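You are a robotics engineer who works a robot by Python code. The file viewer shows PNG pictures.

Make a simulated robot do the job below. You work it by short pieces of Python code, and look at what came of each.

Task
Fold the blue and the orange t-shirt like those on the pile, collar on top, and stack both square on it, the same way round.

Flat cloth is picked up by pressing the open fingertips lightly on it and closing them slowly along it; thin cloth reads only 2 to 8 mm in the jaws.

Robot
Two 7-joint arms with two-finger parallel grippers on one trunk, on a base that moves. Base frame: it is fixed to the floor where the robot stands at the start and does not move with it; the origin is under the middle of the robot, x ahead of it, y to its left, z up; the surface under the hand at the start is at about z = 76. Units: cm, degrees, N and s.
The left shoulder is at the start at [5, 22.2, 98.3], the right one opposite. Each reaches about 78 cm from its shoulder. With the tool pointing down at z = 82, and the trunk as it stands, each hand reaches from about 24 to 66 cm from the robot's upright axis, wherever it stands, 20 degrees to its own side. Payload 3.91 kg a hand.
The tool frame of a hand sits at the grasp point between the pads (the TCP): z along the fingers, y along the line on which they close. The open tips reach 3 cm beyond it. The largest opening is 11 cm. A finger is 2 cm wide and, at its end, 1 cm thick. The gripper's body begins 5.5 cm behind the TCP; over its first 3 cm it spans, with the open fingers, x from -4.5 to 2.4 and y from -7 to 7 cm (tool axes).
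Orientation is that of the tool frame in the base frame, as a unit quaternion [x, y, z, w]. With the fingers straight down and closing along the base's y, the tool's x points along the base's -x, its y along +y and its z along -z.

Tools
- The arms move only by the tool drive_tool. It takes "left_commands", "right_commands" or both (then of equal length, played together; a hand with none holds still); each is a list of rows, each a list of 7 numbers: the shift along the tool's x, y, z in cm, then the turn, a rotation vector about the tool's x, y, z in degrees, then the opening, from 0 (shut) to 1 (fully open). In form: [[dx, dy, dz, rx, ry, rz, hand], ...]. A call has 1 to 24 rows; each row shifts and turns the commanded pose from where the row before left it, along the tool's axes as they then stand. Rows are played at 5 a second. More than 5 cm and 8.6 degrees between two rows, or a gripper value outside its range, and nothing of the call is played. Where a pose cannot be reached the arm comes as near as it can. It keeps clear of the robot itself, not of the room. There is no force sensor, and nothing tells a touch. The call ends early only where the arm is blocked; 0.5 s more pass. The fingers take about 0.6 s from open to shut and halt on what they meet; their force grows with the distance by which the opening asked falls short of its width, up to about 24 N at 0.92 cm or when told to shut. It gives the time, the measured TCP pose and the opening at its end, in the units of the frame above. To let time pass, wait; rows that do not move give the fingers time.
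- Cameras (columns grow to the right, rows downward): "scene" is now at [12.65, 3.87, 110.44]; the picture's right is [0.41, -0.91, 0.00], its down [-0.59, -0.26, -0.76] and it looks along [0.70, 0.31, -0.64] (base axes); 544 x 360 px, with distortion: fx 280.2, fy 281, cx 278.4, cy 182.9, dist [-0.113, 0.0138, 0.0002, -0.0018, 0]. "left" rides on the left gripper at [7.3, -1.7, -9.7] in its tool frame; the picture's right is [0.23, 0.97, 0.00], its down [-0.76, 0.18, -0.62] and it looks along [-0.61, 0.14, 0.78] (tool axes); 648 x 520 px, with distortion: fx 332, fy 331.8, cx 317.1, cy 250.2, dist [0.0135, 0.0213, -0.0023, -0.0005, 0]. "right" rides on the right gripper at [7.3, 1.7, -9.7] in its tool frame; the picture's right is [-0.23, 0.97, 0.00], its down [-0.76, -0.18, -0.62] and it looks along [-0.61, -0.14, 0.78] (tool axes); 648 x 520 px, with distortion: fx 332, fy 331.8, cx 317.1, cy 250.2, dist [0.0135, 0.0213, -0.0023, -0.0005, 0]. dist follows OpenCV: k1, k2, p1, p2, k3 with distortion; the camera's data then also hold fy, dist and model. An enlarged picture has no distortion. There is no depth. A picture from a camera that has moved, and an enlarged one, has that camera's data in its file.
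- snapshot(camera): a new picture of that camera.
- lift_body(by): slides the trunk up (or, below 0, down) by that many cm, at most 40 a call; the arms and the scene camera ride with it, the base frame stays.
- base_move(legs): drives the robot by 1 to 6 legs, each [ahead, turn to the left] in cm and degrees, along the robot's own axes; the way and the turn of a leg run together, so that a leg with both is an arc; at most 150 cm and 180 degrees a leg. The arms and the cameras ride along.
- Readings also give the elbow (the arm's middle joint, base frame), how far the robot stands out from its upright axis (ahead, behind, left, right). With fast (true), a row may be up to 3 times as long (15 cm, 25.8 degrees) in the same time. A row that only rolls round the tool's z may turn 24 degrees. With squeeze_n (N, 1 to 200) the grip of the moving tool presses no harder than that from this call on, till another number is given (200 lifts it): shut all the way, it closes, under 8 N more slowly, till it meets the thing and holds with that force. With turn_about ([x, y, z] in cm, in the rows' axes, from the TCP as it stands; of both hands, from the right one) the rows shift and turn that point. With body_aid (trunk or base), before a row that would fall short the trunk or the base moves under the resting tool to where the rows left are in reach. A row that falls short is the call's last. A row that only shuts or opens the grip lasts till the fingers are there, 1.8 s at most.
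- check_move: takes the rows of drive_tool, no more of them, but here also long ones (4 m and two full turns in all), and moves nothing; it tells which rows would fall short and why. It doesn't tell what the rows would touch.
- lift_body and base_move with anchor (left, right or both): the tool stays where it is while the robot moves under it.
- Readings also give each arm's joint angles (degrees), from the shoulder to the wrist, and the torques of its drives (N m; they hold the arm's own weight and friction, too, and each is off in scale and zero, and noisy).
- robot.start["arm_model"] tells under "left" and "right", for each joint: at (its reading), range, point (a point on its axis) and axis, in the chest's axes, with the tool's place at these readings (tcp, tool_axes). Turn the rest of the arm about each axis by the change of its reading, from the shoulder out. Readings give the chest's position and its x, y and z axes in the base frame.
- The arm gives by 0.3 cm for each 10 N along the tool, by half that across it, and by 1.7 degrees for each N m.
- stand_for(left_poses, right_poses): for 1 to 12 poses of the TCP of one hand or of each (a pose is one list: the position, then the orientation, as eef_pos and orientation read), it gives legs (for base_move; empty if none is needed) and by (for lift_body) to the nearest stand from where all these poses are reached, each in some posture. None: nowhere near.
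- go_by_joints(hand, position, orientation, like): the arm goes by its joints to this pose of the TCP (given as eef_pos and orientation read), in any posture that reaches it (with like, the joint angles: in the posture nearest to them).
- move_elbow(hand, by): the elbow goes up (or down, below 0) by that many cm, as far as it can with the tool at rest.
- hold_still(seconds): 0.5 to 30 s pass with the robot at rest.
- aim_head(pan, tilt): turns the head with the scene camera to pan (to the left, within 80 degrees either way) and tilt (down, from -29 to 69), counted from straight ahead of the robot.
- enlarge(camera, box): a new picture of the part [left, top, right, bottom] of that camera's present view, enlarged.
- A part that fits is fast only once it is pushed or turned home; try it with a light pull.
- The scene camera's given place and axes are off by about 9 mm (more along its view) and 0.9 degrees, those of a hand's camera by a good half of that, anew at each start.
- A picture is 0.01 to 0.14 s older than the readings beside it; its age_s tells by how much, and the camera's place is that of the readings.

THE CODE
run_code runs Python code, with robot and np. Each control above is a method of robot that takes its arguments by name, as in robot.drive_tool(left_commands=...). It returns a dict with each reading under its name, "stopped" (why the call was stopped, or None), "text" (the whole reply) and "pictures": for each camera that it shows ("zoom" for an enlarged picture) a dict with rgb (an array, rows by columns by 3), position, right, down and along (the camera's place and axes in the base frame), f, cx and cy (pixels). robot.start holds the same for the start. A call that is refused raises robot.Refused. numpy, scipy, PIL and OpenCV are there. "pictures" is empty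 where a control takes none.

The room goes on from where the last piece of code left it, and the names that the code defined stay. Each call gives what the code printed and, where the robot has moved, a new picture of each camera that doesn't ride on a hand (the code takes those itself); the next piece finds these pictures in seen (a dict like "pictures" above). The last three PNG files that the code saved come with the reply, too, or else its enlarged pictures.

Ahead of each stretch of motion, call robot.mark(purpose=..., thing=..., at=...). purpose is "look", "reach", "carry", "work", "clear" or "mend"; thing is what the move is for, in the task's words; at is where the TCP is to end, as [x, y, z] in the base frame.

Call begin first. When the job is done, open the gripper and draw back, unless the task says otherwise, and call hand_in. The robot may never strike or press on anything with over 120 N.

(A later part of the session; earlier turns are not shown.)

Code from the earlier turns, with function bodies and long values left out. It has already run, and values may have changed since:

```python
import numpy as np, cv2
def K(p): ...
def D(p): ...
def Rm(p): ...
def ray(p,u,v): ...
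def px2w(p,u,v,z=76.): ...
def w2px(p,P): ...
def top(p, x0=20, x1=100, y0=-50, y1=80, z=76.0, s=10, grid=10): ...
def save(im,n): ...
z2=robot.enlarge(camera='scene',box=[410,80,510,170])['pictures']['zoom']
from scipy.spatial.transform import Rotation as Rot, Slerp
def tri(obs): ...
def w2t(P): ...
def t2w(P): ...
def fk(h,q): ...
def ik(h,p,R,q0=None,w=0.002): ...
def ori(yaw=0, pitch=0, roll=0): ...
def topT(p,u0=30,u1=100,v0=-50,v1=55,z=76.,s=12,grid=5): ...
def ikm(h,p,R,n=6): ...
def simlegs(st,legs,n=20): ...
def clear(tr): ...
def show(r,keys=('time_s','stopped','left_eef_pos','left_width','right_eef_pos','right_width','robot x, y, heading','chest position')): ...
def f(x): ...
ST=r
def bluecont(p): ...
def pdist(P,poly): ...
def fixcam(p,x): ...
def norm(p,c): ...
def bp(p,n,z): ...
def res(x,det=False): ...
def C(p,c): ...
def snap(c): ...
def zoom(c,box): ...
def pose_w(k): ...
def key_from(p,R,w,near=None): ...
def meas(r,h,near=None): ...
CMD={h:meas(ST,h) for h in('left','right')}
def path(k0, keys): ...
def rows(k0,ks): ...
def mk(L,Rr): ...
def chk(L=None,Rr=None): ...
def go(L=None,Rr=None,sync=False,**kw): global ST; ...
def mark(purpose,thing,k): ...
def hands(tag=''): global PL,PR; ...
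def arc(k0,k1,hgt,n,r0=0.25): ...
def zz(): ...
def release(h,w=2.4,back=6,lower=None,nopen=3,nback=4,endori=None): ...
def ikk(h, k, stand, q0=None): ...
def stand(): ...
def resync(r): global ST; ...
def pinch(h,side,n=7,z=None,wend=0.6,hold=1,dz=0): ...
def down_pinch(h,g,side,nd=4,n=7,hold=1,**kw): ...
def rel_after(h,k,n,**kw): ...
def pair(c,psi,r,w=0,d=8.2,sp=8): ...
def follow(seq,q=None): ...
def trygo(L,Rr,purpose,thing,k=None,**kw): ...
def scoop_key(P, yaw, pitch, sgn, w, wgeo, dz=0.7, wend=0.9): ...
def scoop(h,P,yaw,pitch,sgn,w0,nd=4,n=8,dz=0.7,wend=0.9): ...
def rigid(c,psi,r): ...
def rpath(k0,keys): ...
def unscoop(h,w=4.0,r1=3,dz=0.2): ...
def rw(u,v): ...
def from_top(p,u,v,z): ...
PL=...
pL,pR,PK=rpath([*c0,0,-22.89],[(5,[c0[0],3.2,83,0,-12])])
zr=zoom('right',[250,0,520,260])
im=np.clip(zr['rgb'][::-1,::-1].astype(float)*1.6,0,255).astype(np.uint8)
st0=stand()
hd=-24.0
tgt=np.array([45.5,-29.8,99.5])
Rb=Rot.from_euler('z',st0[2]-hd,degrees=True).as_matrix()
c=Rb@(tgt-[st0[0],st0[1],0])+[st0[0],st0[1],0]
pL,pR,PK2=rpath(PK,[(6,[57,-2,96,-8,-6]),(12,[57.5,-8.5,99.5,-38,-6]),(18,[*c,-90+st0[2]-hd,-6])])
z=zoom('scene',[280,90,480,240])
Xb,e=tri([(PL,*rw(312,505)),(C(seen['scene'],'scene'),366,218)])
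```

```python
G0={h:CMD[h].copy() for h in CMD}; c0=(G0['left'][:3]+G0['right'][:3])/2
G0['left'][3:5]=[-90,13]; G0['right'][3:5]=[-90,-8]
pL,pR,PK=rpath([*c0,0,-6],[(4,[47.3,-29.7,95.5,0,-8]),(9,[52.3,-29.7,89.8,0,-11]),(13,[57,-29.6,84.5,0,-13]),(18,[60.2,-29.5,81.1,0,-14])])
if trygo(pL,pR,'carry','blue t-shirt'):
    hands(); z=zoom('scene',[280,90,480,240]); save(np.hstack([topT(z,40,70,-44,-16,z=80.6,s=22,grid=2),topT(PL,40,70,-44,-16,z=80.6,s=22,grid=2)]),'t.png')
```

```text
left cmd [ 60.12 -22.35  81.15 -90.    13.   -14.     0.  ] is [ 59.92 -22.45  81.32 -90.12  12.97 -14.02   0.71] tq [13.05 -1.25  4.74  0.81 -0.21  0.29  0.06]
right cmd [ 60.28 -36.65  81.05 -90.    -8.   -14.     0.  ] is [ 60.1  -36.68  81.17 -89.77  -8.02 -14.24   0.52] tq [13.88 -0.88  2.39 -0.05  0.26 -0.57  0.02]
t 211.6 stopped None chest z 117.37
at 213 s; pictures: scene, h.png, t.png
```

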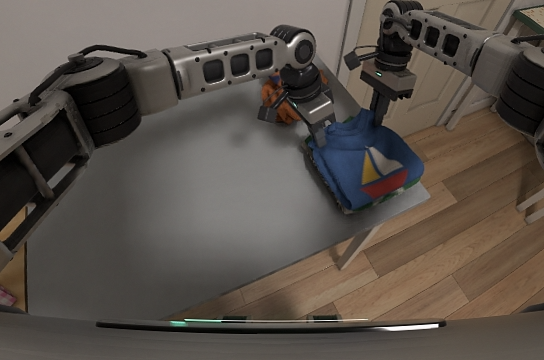

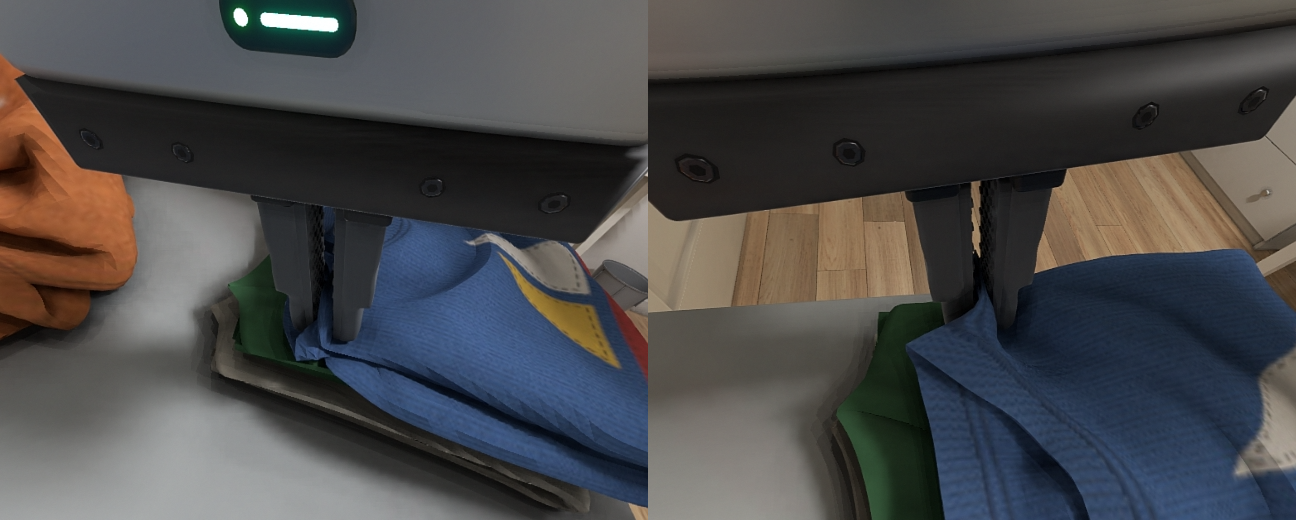

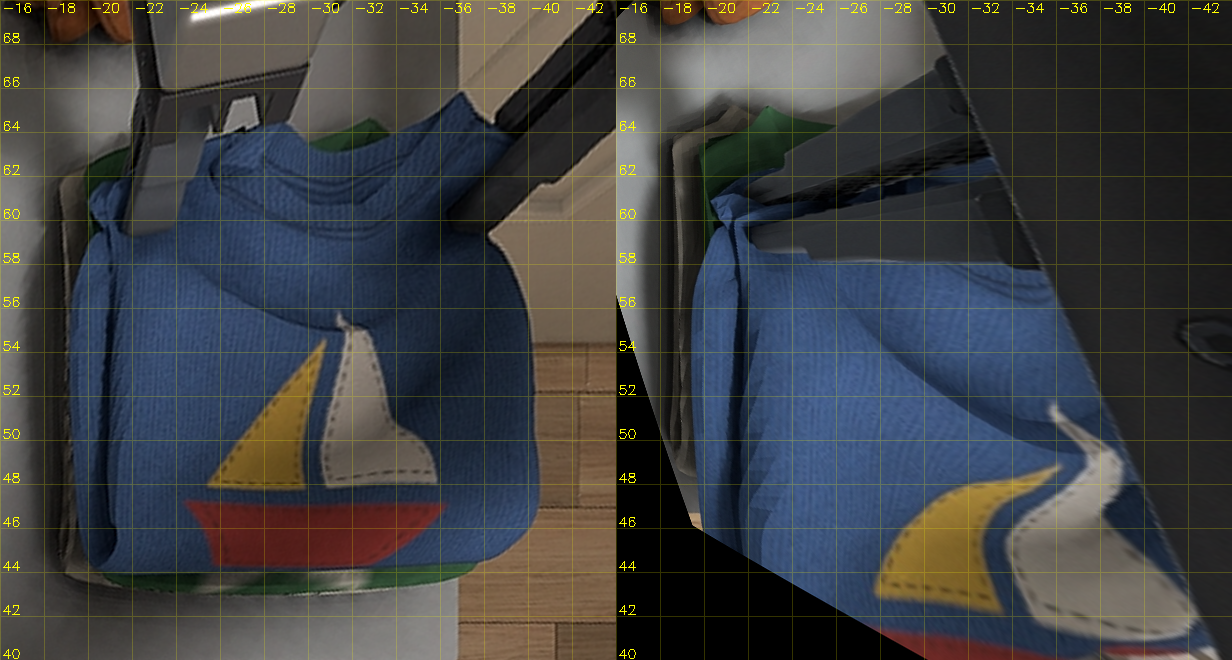

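```python
aL=unscoop('left',w=4.4,r1=8,dz=0.5); aR=unscoop('right',w=4.4,r1=8,dz=0.5)
pL=path(CMD['left'],[(4,aL),(9,aL+[0.8,1,7,0,-5,4,0]),(14,aL+[1,10,13,0,-10,8,0])])
pR=path(CMD['right'],[(4,aR),(9,aR+[0.5,0,7,0,3,4,0]),(14,aR+[-2,-2,14,0,8,8,0])])
if trygo(pL,pR,'clear','blue t-shirt'):
    hands(); z=zoom('scene',[280,90,480,240]); save(np.hstack([topT(z,40,70,-44,-16,z=81.2,s=22,grid=2),topT(PL,40,70,-44,-16,z=81.2,s=22,grid=2)]),'t.png'); save(cv2.resize(z['rgb'],None,fx=1.8,fy=1.8,interpolation=cv2.INTER_CUBIC),'z1.png')
```

```text
left cmd [ 62.91 -12.35  94.44 -90.     3.     0.     4.4 ] is [ 62.98 -12.47  94.36 -90.11   3.1    0.09   4.4 ] tq [12.88 -0.31  6.87 -0.4  -0.03  0.06  0.08]
right cmd [ 60.07 -38.65  95.34 -90.     0.     0.     4.4 ] is [ 60.13 -38.62  95.25 -90.2   -0.26  -0.22   4.41] tq [14.03 -0.47  5.02 -0.73  0.03 -0.02 -0.03]
t 216.8 stopped None chest z 117.4
at 217 s; pictures: scene, h.png, t.png, z1.png
```

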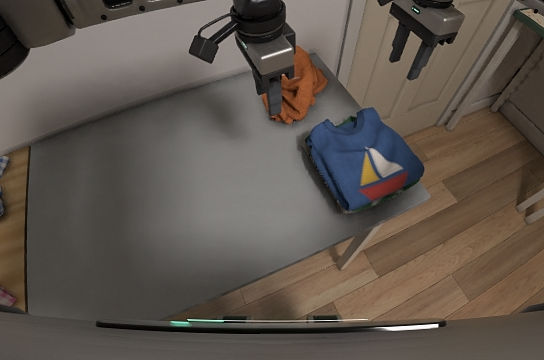

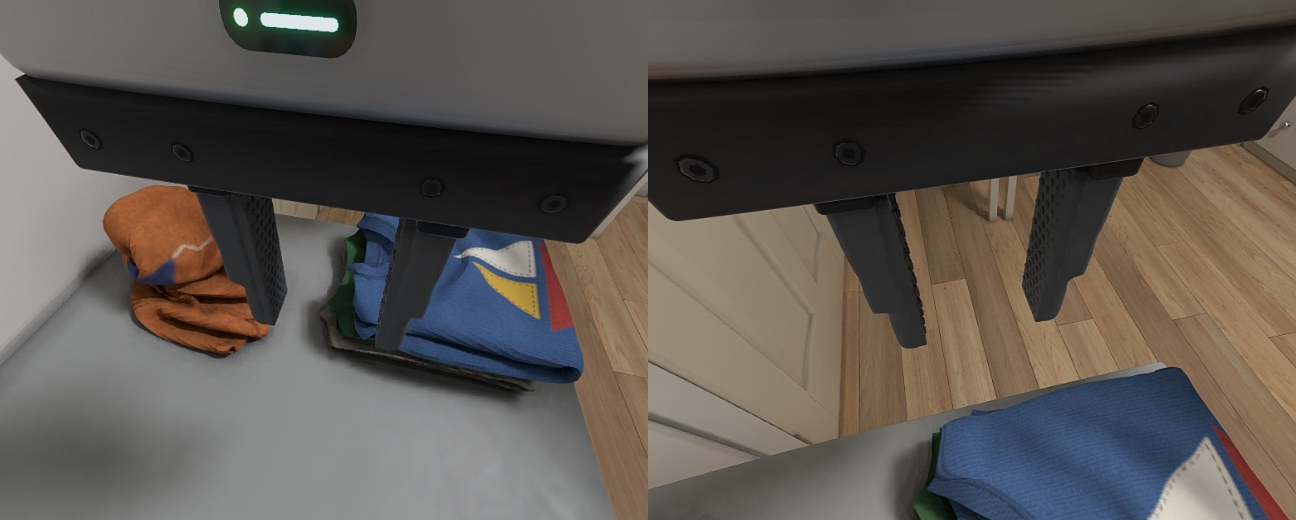

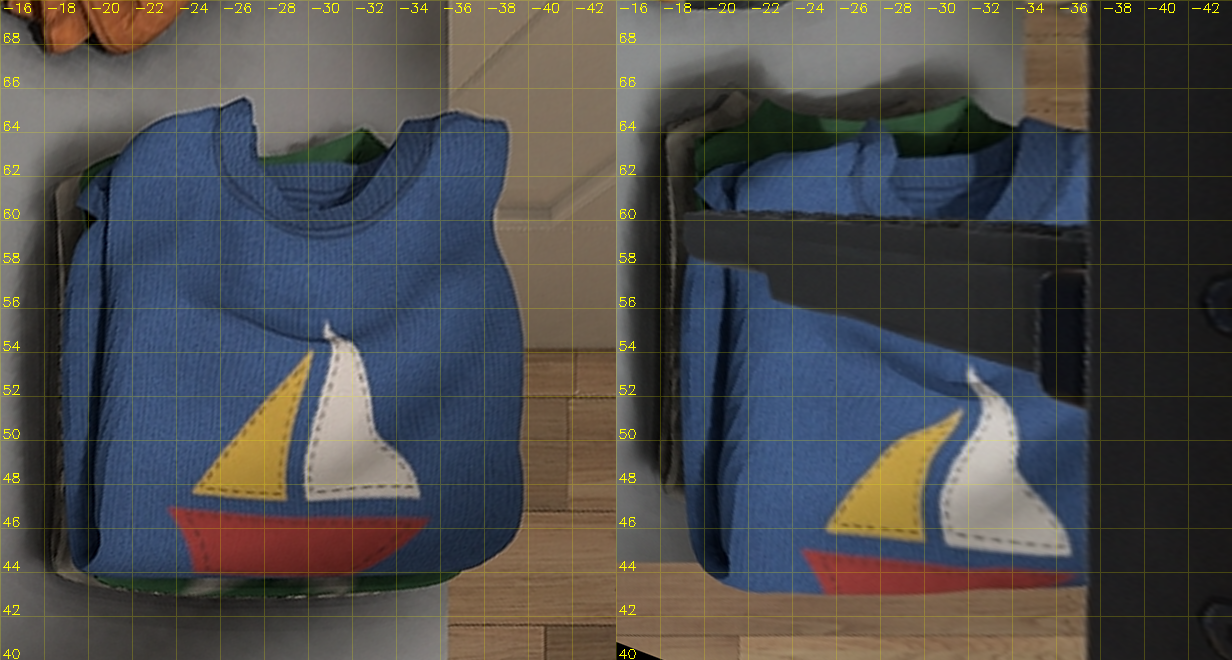

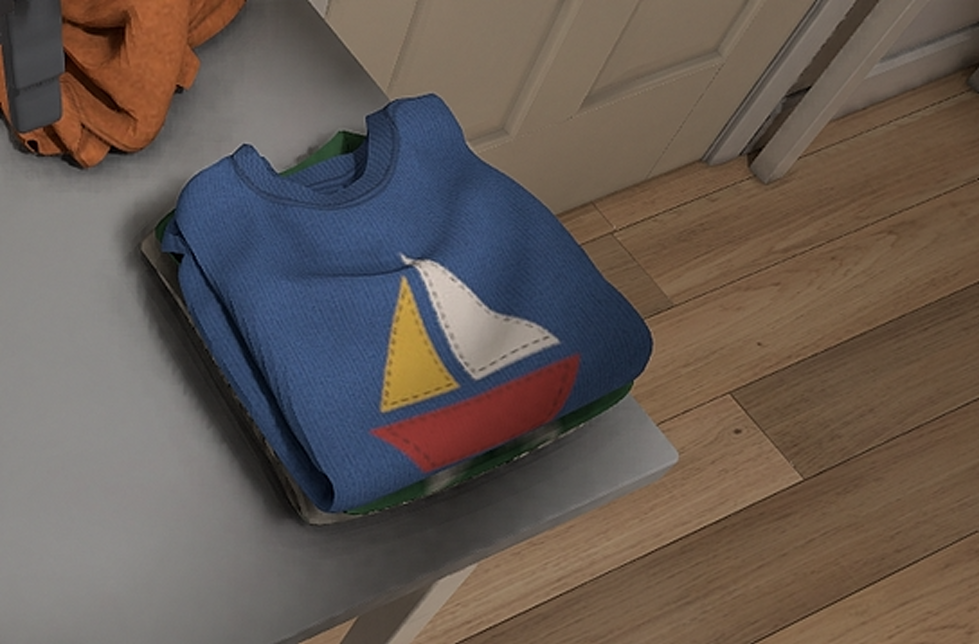

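```python
def tp(p,u,v,z): return (p,*w2px(p,t2w([u,v,z]))[0])
def T2(x,y,off=0): return (70-y/22,-16-(x-off)/22)
for n,(a_,b_) in {'sail top':((326,320),(971,366)),'yellow top':((312,352),(962,409)),'yellow bl':((193,494),(826,532)),'white br':((419,496),(1071,554)),'hull tl':((169,507),(802,549)),'neckL':((246,98),(872,118)),'neckR':((405,120),(1023,118)),'hemL':((78,202),(697,188)),'foldL':((88,568),(716,570))}.items():
    X_,e=tri([tp(z,*T2(*a_),81.2),tp(PL,*T2(*b_,616),81.2)]); print(n,w2t(X_),e)
zl=zoom('left',[40,100,340,330]); im=np.clip(zl['rgb'][::-1,::-1].astype(float)*1.4,0,255).astype(np.uint8); save(cv2.resize(im,None,fx=1.6,fy=1.6,interpolation=cv2.INTER_CUBIC),'z1.png')
zl2=zoom('left',[350,140,570,350]); im=np.clip(zl2['rgb'][::-1,::-1].astype(float)*1.3,0,255).astype(np.uint8); save(cv2.resize(im,None,fx=1.6,fy=1.6,interpolation=cv2.INTER_CUBIC),'z2.png')
```

```text
sail top [ 54.12 -29.24  83.77] [0.11, 0.11]
yellow top [ 52.53 -28.37  84.21] [0.13, 0.13]
yellow bl [ 46.9  -23.92  83.02] [0.11, 0.11]
white br [ 46.51 -33.17  83.88] [0.12, 0.12]
hull tl [ 46.28 -22.79  83.17] [0.11, 0.11]
neckL [ 64.45 -26.34  82.65] [0.0, 0.0]
neckR [ 64.62 -34.49  81.15] [0.04, 0.04]
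hemL [ 61.43 -20.03  80.37] [0.13, 0.13]
foldL [ 44.21 -20.19  81.34] [0.23, 0.23]
at 217 s; pictures: z1.png, z2.png
```

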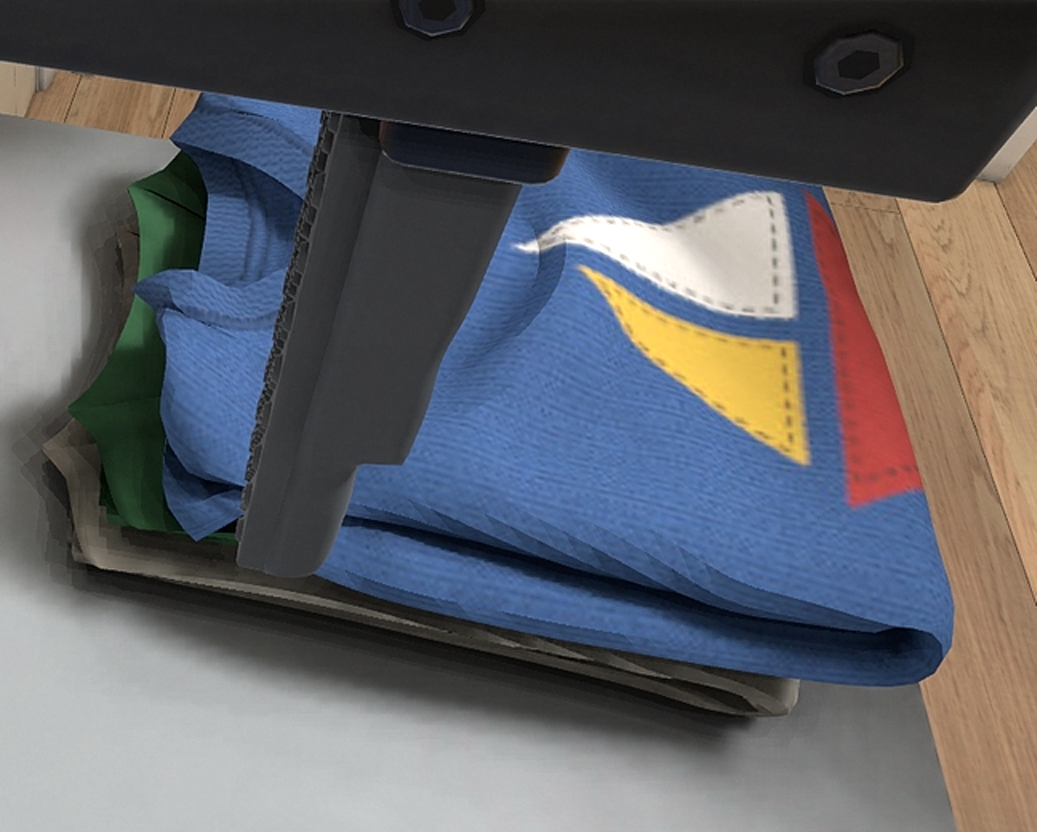

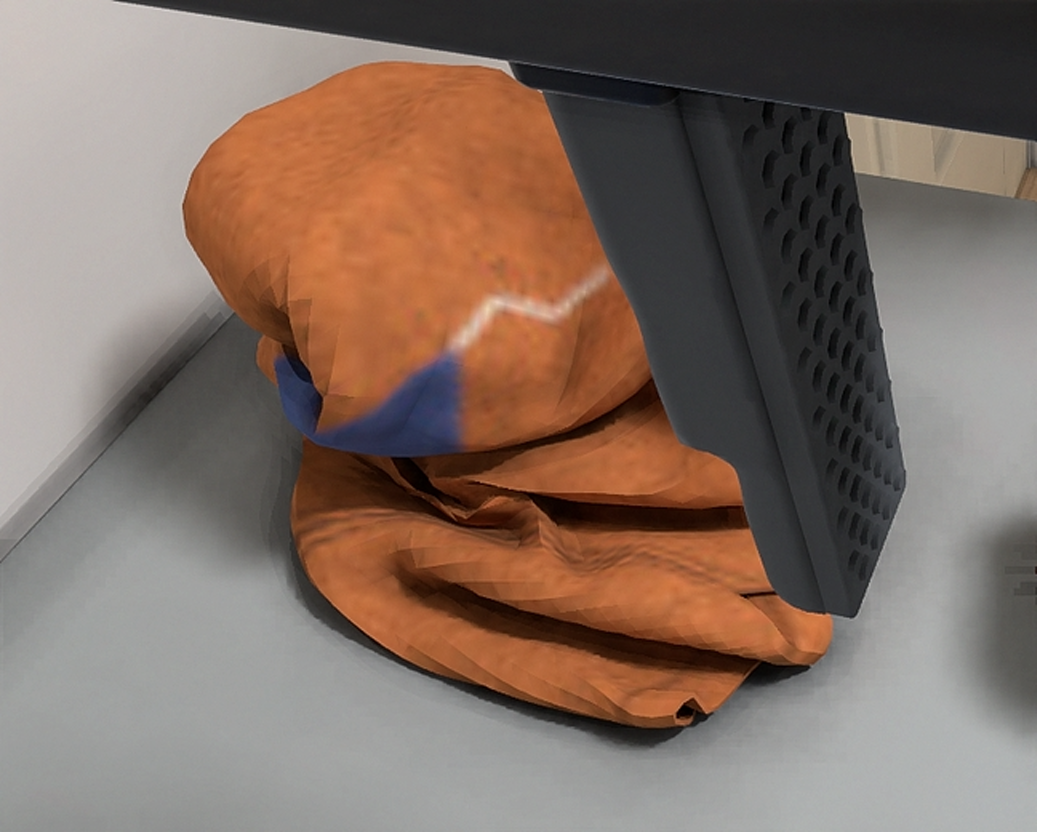

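```python
def big(p,n,f=1.8,gain=1.3,rot=False):
    im=p['rgb'][::-1,::-1] if rot else p['rgb']; im=np.clip(im.astype(float)*gain,0,255).astype(np.uint8); save(cv2.resize(im,None,fx=f,fy=f,interpolation=cv2.INTER_CUBIC),n)
ZS=zoom('scene',[250,45,345,130]); big(ZS,'z1.png',2,1.5)
ZL=zoom('left',[370,155,530,260]); big(ZL,'z2.png',1.7,1.3,True)
big(z2,'z3.png',2,1.5)
```

```text
at 217 s; pictures: z1.png, z2.png, z3.png
```

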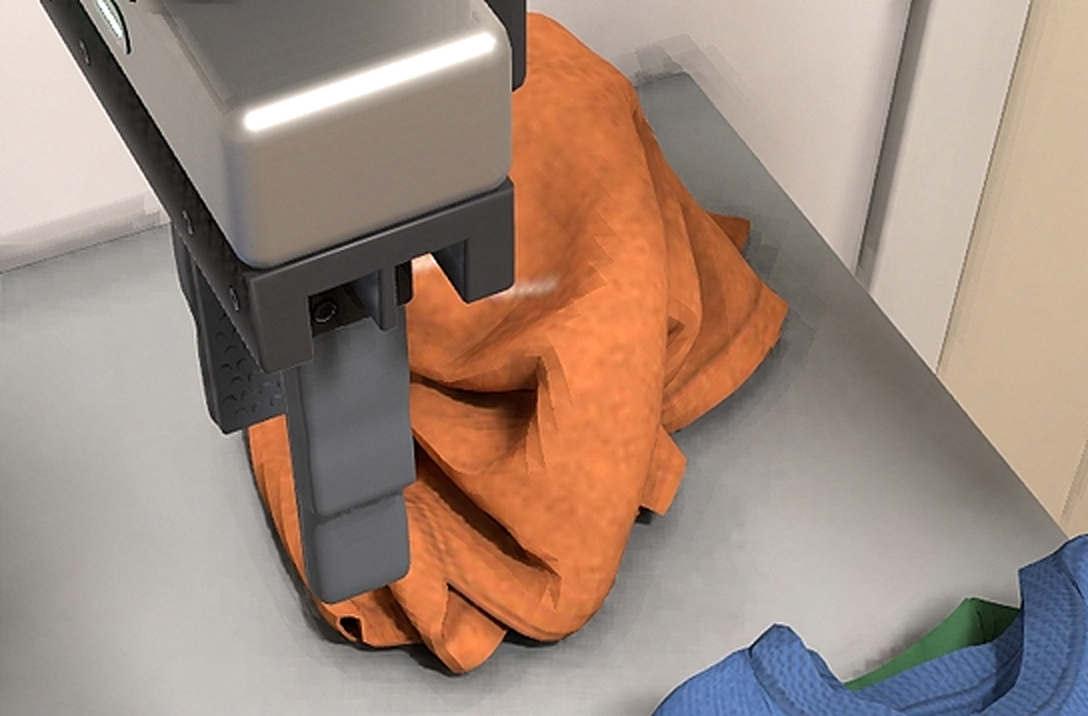

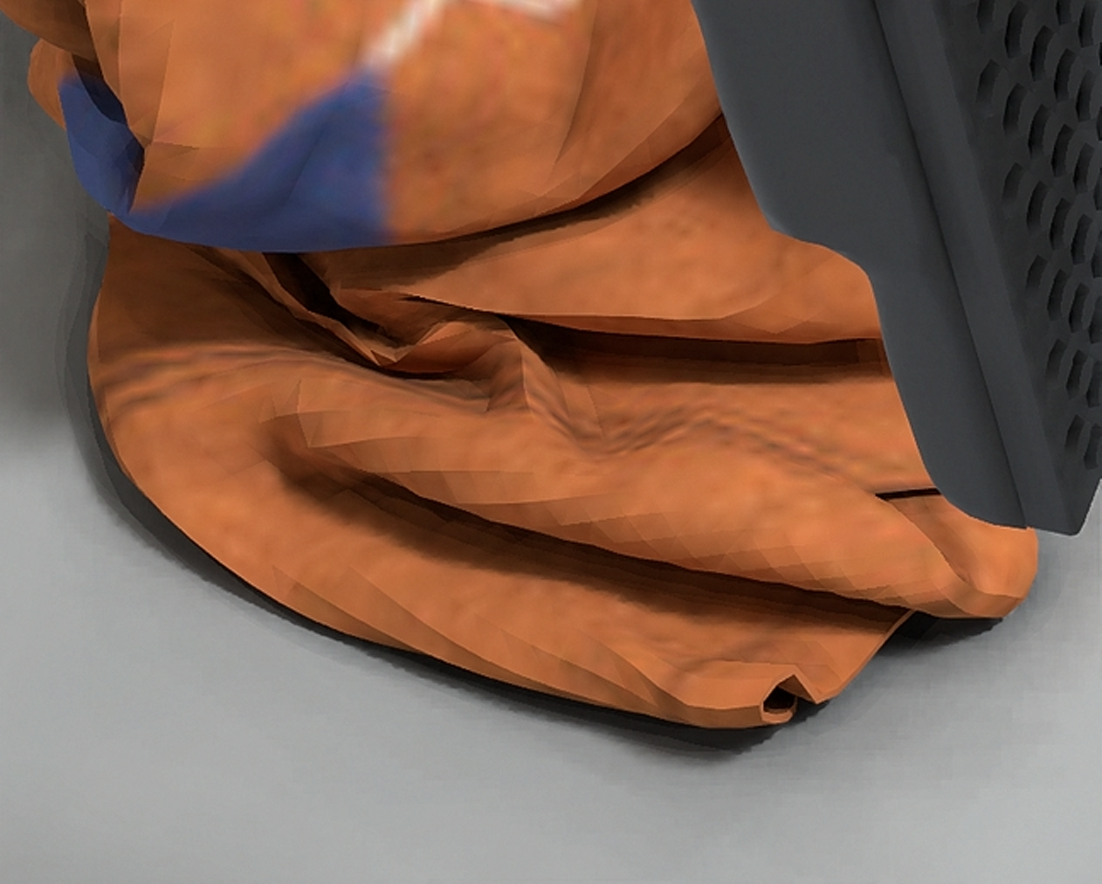

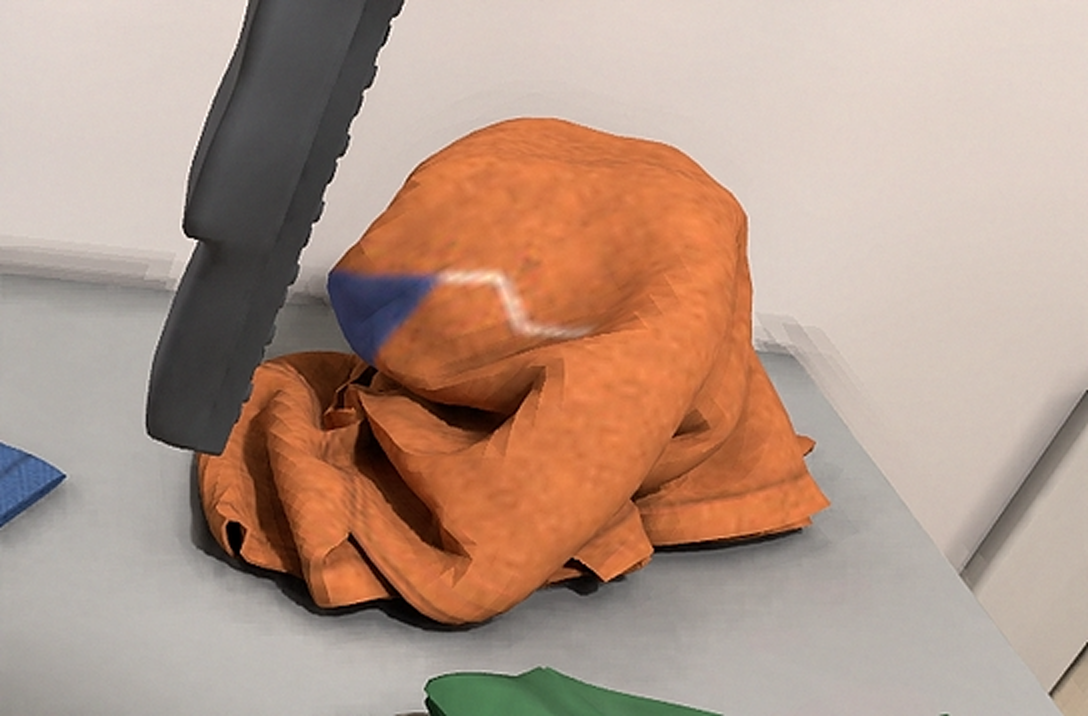

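```python
def zp(p,x,y,f,rot=False):
    H,W=p['rgb'].shape[:2]; x=(x+.5)/f-.5; y=(y+.5)/f-.5
    return (p,W-1-x,H-1-y) if rot else (p,x,y)
X_,e=tri([zp(ZL,778,703,1.7,True),zp(ZS,350,628,2),zp(C(z2,'scene'),234,535,2)]); print('cuff top',w2t(X_),e)
X_,e=tri([zp(ZL,880,495,1.7,True),zp(ZS,447,585,2),zp(C(z2,'scene'),351,535,2)]); print('armpit',w2t(X_),e)
X_,e=tri([zp(ZL,372,72,1.7,True),zp(C(z2,'scene'),440,276,2)]); print('kite tip',w2t(X_),e)
for xy in [(108,425),(200,540),(330,625),(500,680),(700,722)]:
    print(xy,w2t(px2w(*zp(ZL,*xy,1.7,True),77.0)))
save(topT(PL,66,96,-40,-10,z=77.0,s=26,grid=2),'t.png')
for k in [[79,-18.5,76.5,0,0,0],[79,-18.5,76.5,-15,15,0],[79,-18.5,76.5,0,25,0]]:
  for st_ in [stand(),[24,3,-24,117],[24,3,-24,108],[25,2,-30,108]]:
    q,e=ikk('left',k,st_); print(k,st_,round(e,1),q.round(0))
```

```text
cuff top [ 74.09 -17.8   77.03] [0.13, 0.16, 0.05]
armpit [ 73.73 -20.95  77.82] [0.15, 0.15, 0.0]
kite tip [ 81.12 -22.86  83.45] [0.01, 0.01]
(108, 425) [ 86.47 -20.02  77.  ]
(200, 540) [ 83.85 -18.47  77.  ]
(330, 625) [ 81.15 -17.6   77.  ]
(500, 680) [ 78.27 -17.35  77.  ]
(700, 722) [ 75.16 -17.39  77.  ]
[79, -18.5, 76.5, 0, 0, 0] [ 19.91   4.97 -23.83 117.4 ] 4.4 [ 71. -14. -88.   8.  80. -64.  47.]
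[79, -18.5, 76.5, 0, 0, 0] [24, 3, -24, 117] 1.2 [ 71. -15. -94.   8.  86. -70.  48.]
[79, -18.5, 76.5, 0, 0, 0] [24, 3, -24, 108] 0.0 [ 81.  -8. -93.  23.  88. -81.  56.]
[79, -18.5, 76.5, 0, 0, 0] [25, 2, -30, 108] 0.0 [ 81.  12. -94.  52.  87. -80.  71.]
[79, -18.5, 76.5, -15, 15, 0] [ 19.91   4.97 -23.83 117.4 ] 1.1 [ 70. -16. -95.   8.  76. -57.  39.]
[79, -18.5, 76.5, -15, 15, 0] [24, 3, -24, 117] 0.0 [ 72.  -0. -99.  43.  69. -63.  61.]
[79, -18.5, 76.5, -15, 15, 0] [24, 3, -24, 108] 0.0 [ 81.   5. -95.  57.  72. -73.  64.]
[79, -18.5, 76.5, -15, 15, 0] [25, 2, -30, 108] 0.0 [ 79.  18. -93.  72.  68. -76.  72.]
[79, -18.5, 76.5, 0, 25, 0] [ 19.91   4.97 -23.83 117.4 ] 0.4 [  68.  -20. -107.    8.   72.  -55.   65.]
[79, -18.5, 76.5, 0, 25, 0] [24, 3, -24, 117] 0.0 [  70.   -2. -100.   48.   54.  -67.   87.]
[79, -18.5, 76.5, 0, 25, 0] [24, 3, -24, 108] 0.0 [ 79.   4. -95.  61.  57. -78.  88.]
[79, -18.5, 76.5, 0, 25, 0] [25, 2, -30, 108] 0.0 [ 76.  16. -92.  75.  53. -83.  94.]
at 217 s; pictures: t.png
```

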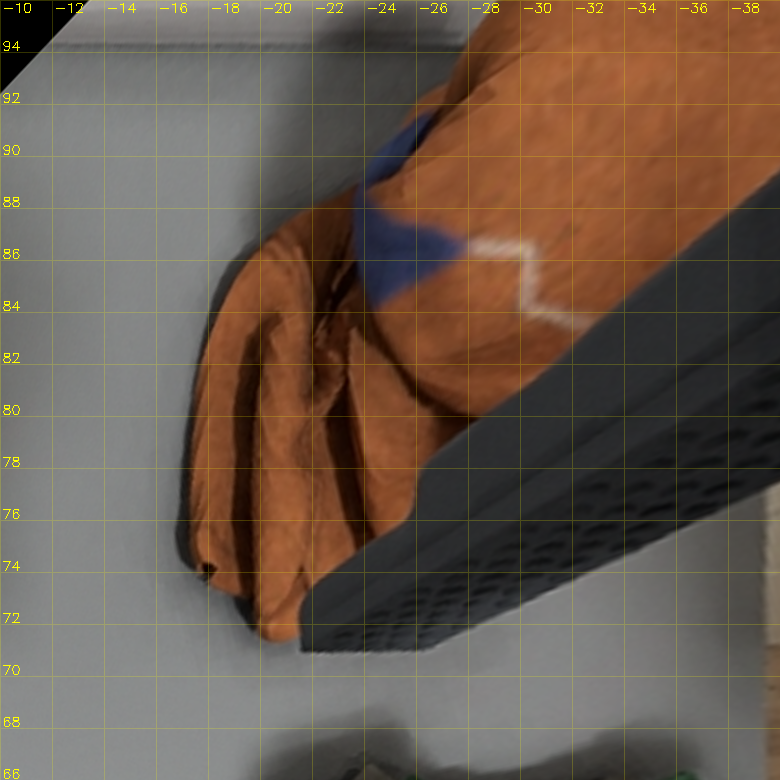

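```python
gL=np.array([80.3,-17.4,80.5,0,26,-14,3.0])
pL=path(CMD['left'],[(7,[71,-13,89,-48,14,-7,3.5]),(15,gL)])
if trygo(pL,None,'reach','orange t-shirt'):
    PL=snap('left'); zl=zoom('left',[170,40,490,300]); save(np.hstack([PL['rgb'][::-1,::-1],zl['rgb'][::-1,::-1]]),'z.png'); save(topT(PL,70,92,-30,-8,z=77.0,s=30,grid=2),'t.png')
```

```text
left cmd [ 80.3 -17.4  80.5   0.   26.  -14.    3. ] is [ 80.2  -17.48  80.56  -0.17  26.06 -13.94   3.08] tq [14.65 -0.2   4.71  1.15 -0.45  0.32  0.1 ]
t 220.1 stopped None chest z 117.4
at 220 s; pictures: scene, z.png, t.png
```

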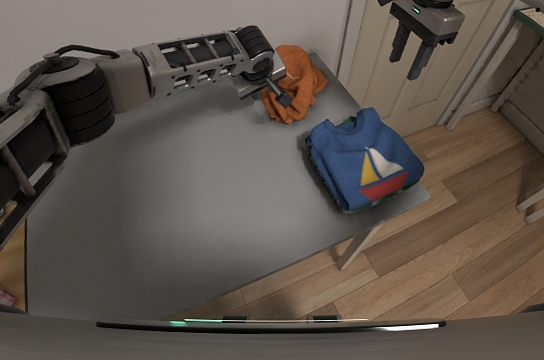

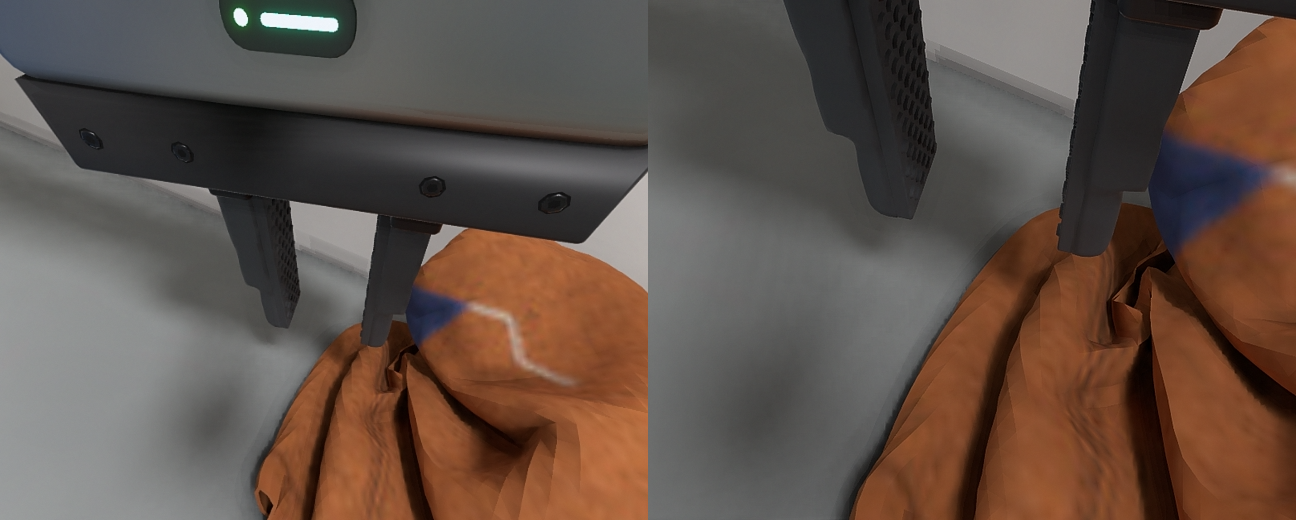

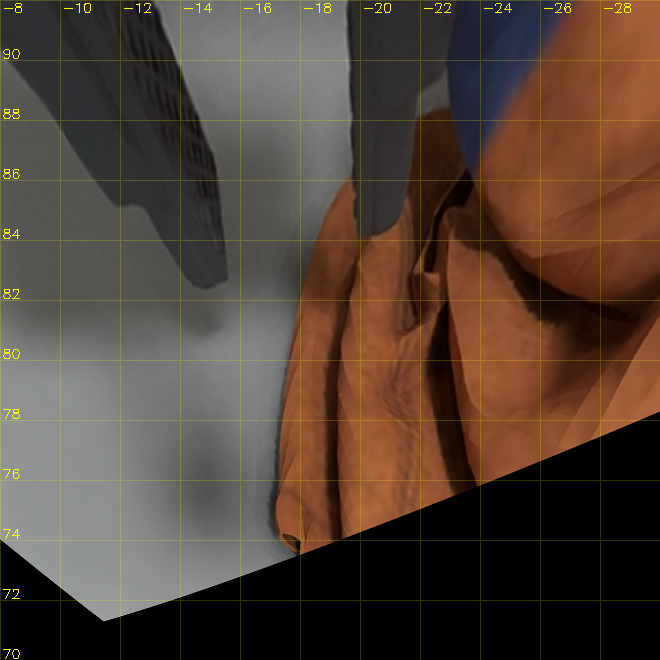

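```python
g=np.array([81.2,-18.1,76.75,0,26,-9,3.0])
if trygo(down_pinch('left',g,-1,n=6,dz=-0.15),None,'reach','orange t-shirt'):
    PL=snap('left'); zl=zoom('left',[180,100,480,340]); save(np.hstack([PL['rgb'][::-1,::-1],zl['rgb'][::-1,::-1]]),'z.png')
```

```text
left cmd [ 81.2  -19.29  76.6    0.    26.    -9.     0.  ] is [ 81.19 -19.3   76.69  -0.34  26.29  -9.3    0.24] tq [12.73 -1.58  1.22  0.77 -0.05  0.11  0.06]
t 223.4 stopped None chest z 117.4
at 223 s; pictures: scene, z.png
```

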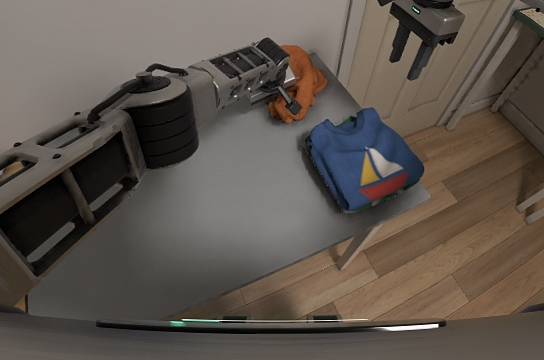

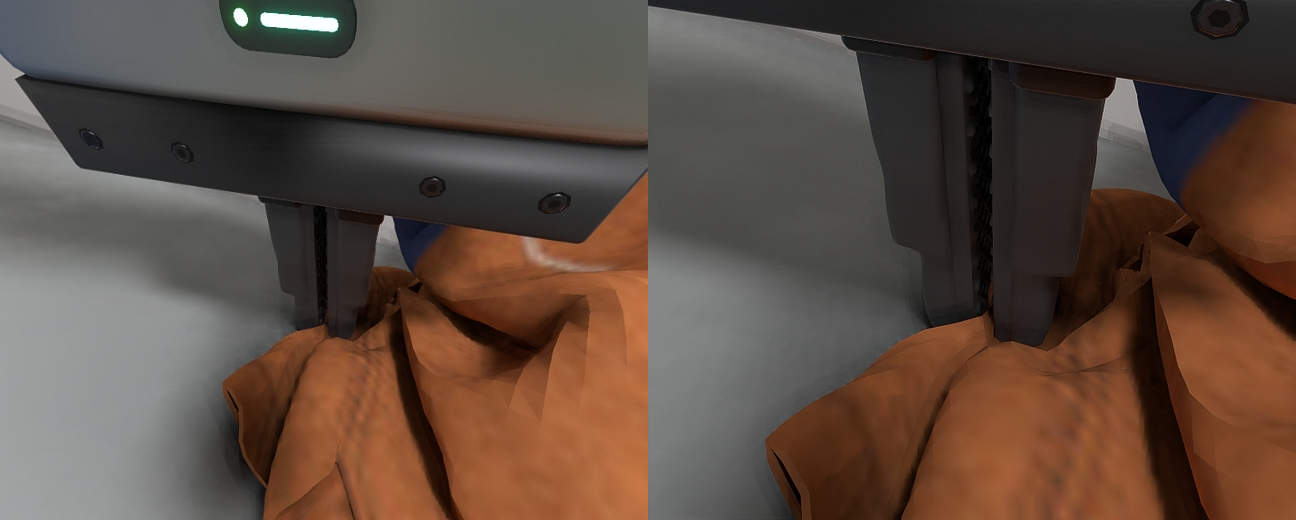

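```python
pL=path(CMD['left'],[(4,[80,-16.5,83,0,26,-9,0]),(9,[78,-11,94,-15,24,-5,0]),(15,[76,-6,106,-40,18,5,0])])
pR=path(CMD['right'],[(15,[50,-36,101,-90,0,0,4.0])])
if trygo(pL,pR,'work','orange t-shirt'):
    hands()
```

```text
left cmd [ 76.  -6. 106. -40.  18.   5.   0.] is [ 75.91  -6.05 105.97 -39.9   17.75   4.98   0.19] tq [14.   -0.38  6.92 -1.18 -0.31  0.12  0.06]
right cmd [ 50. -36. 101. -90.   0.   0.   4.] is [ 50.06 -36.02 100.94 -90.04   0.02   0.32   3.99] tq [10.65 -0.9   5.22 -1.1   0.07  0.   -0.03]
t 226.9 stopped None chest z 117.13
at 227 s; pictures: scene, h.png
```

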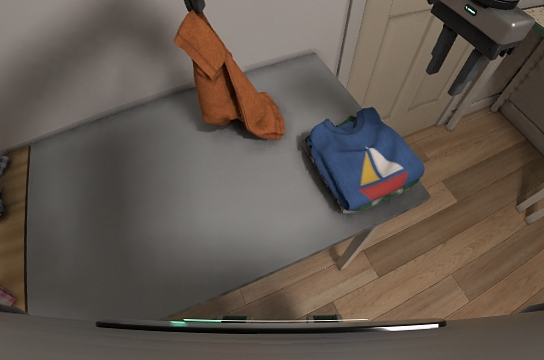

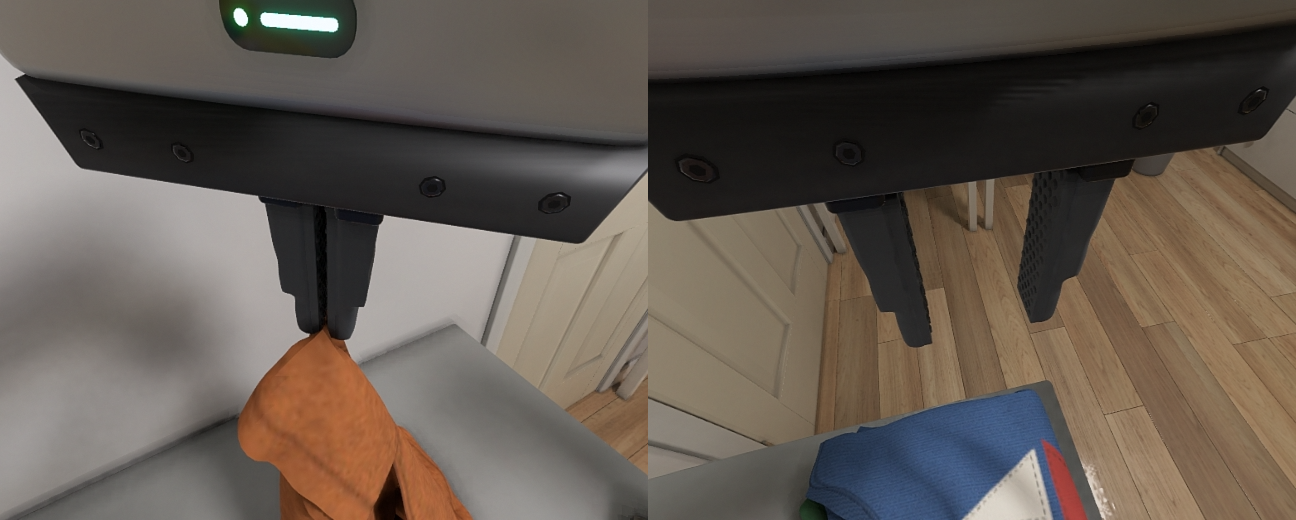

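```python
mark('work','orange t-shirt',[76,18,106,-16,18,5,0])
resync(robot.base_move(legs=[[0,23.8]])); hands(); print(ST['left_width'])
z=zoom('scene',[140,0,380,200]); big(z,'z1.png',2,1.4)
```

```text
None t 229.3 stand [ 19.97   4.82   0.02 117.13] {'left': array([ 75.76,  17.43, 105.93, -16.14,  18.04,   5.01,   0.  ]), 'right': array([ 64.  , -20.26, 101.01, -66.29,   0.05,   0.16,   4.  ])}
0.19
at 230 s; pictures: scene, h.png, z1.png
```

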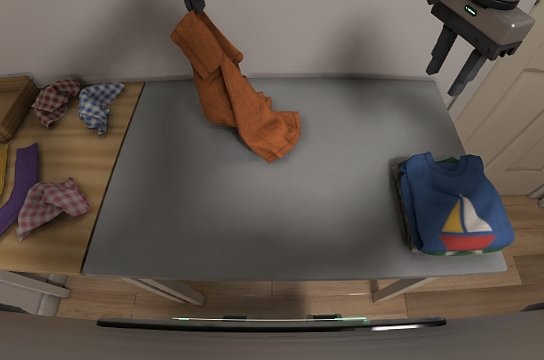

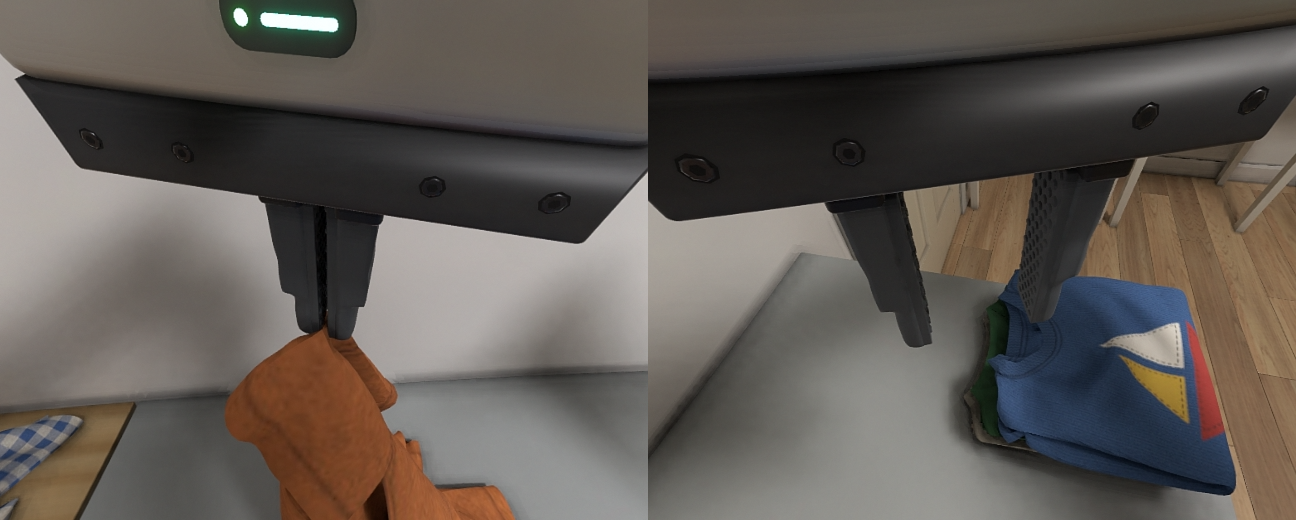

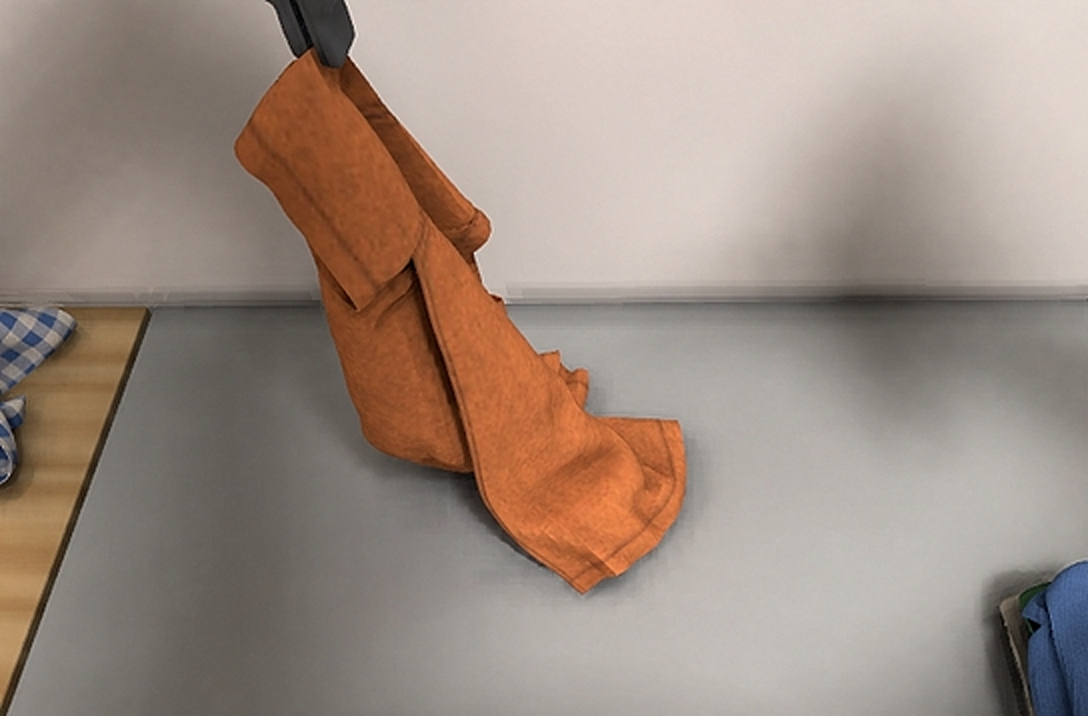

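```python
pL=path(CMD['left'],[(8,[72,18,115,-50,16,12,0]),(16,[66,18,121,-95,12,22,0])])
pR=path(CMD['right'],[(16,[58,-14,93,10,0,0,4.0])])
if trygo(pL,pR,'work','orange t-shirt'):
    hands(); z=zoom('scene',[110,0,380,240]); big(z,'z1.png',2,1.4)
```

```text
left cmd [ 66.  18. 121. -95.  12.  22.   0.] is [ 65.96  18.02 121.01 -95.06  11.97  21.92   0.19] tq [10.64 -1.47  5.98 -2.18 -0.28  0.47  0.05]
right cmd [ 58. -14.  93.  10.   0.   0.   4.] is [ 58.03 -14.13  92.89  10.09   0.09  -0.13   3.99] tq [ 9.87  0.34  4.89  0.1   0.09 -0.08 -0.04]
t 234.5 stopped None chest z 117.15
at 236 s; pictures: scene, h.png, z1.png
```

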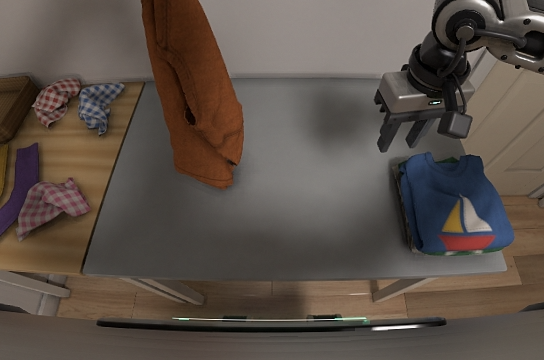

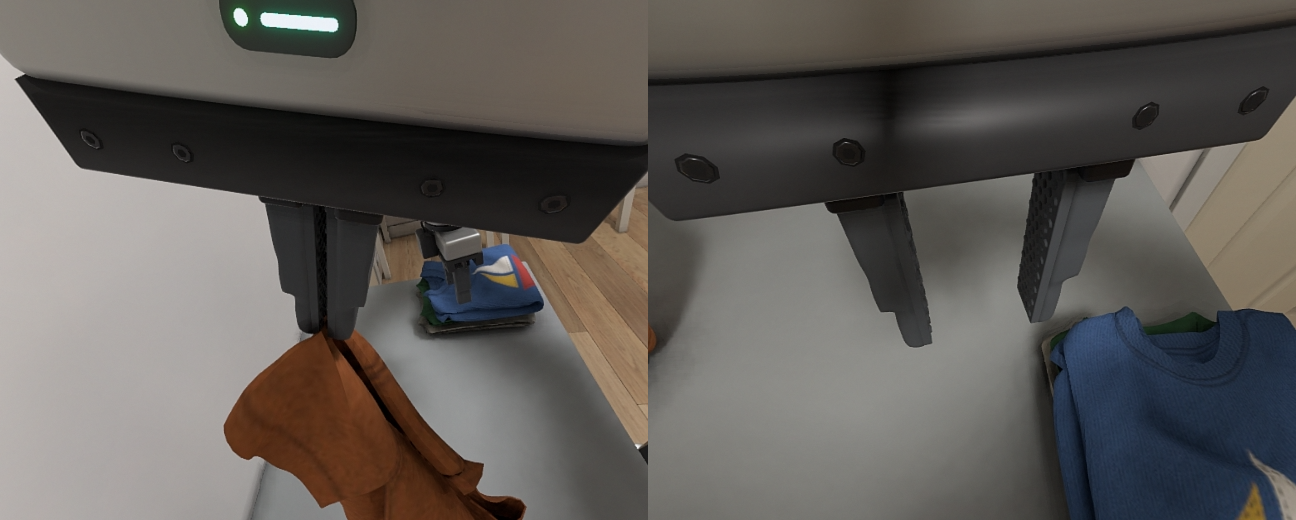

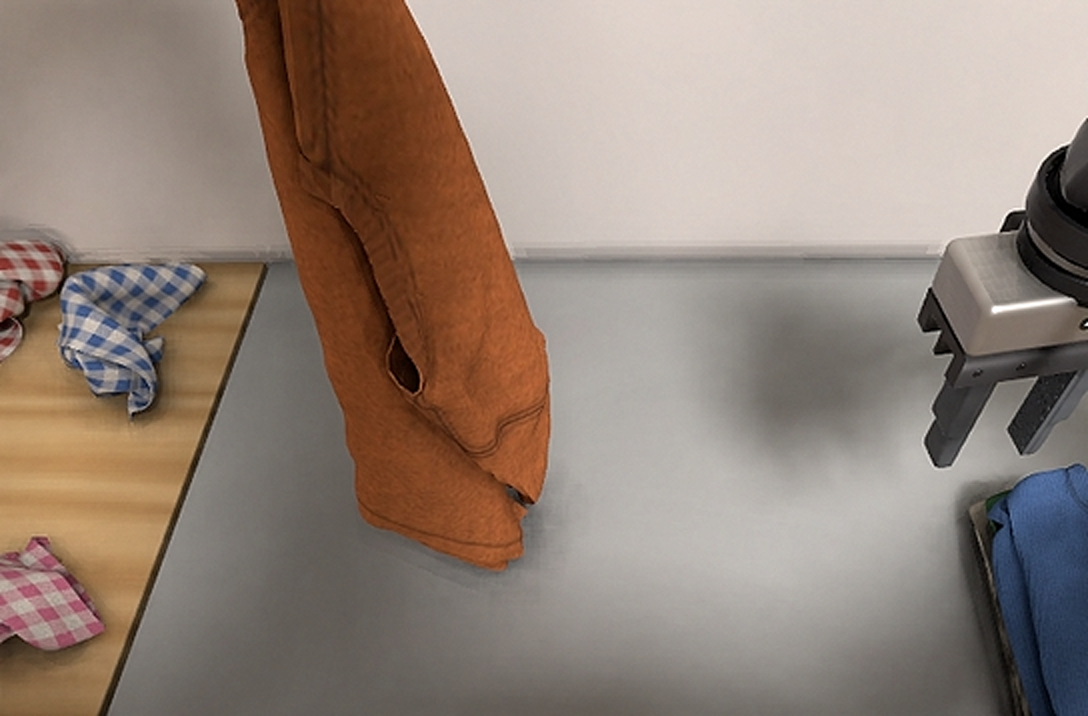

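```python
pL=path(CMD['left'],[(18,[65,17,125.5,-25,26,10,0])])
pR=path(CMD['right'],[(18,[62,-3,91,-90,-60,0,5.0])])
ok=trygo(pL,pR,'reach','orange t-shirt',k=[62,10,90,-90,-60,0,0])
if ok:
    hands(); z=zoom('scene',[130,0,340,210]); big(z,'z1.png',2,1.4)
```

```text
left cmd [ 65.   17.  125.5 -25.   26.   10.    0. ] is [ 64.92  17.11 125.52 -24.96  25.76  10.13   0.19] tq [ 9.66 -0.73  5.34 -3.6  -0.57  0.42  0.03]
right cmd [ 62.  -3.  91. -90. -60.   0.   5.] is [ 61.93  -3.25  91.   -89.97 -60.19  -0.04   4.99] tq [ 9.51  2.34  5.5   1.38  0.64 -0.26 -0.04]
t 239.9 stopped None chest z 117.18
at 240 s; pictures: scene, h.png, z1.png
```

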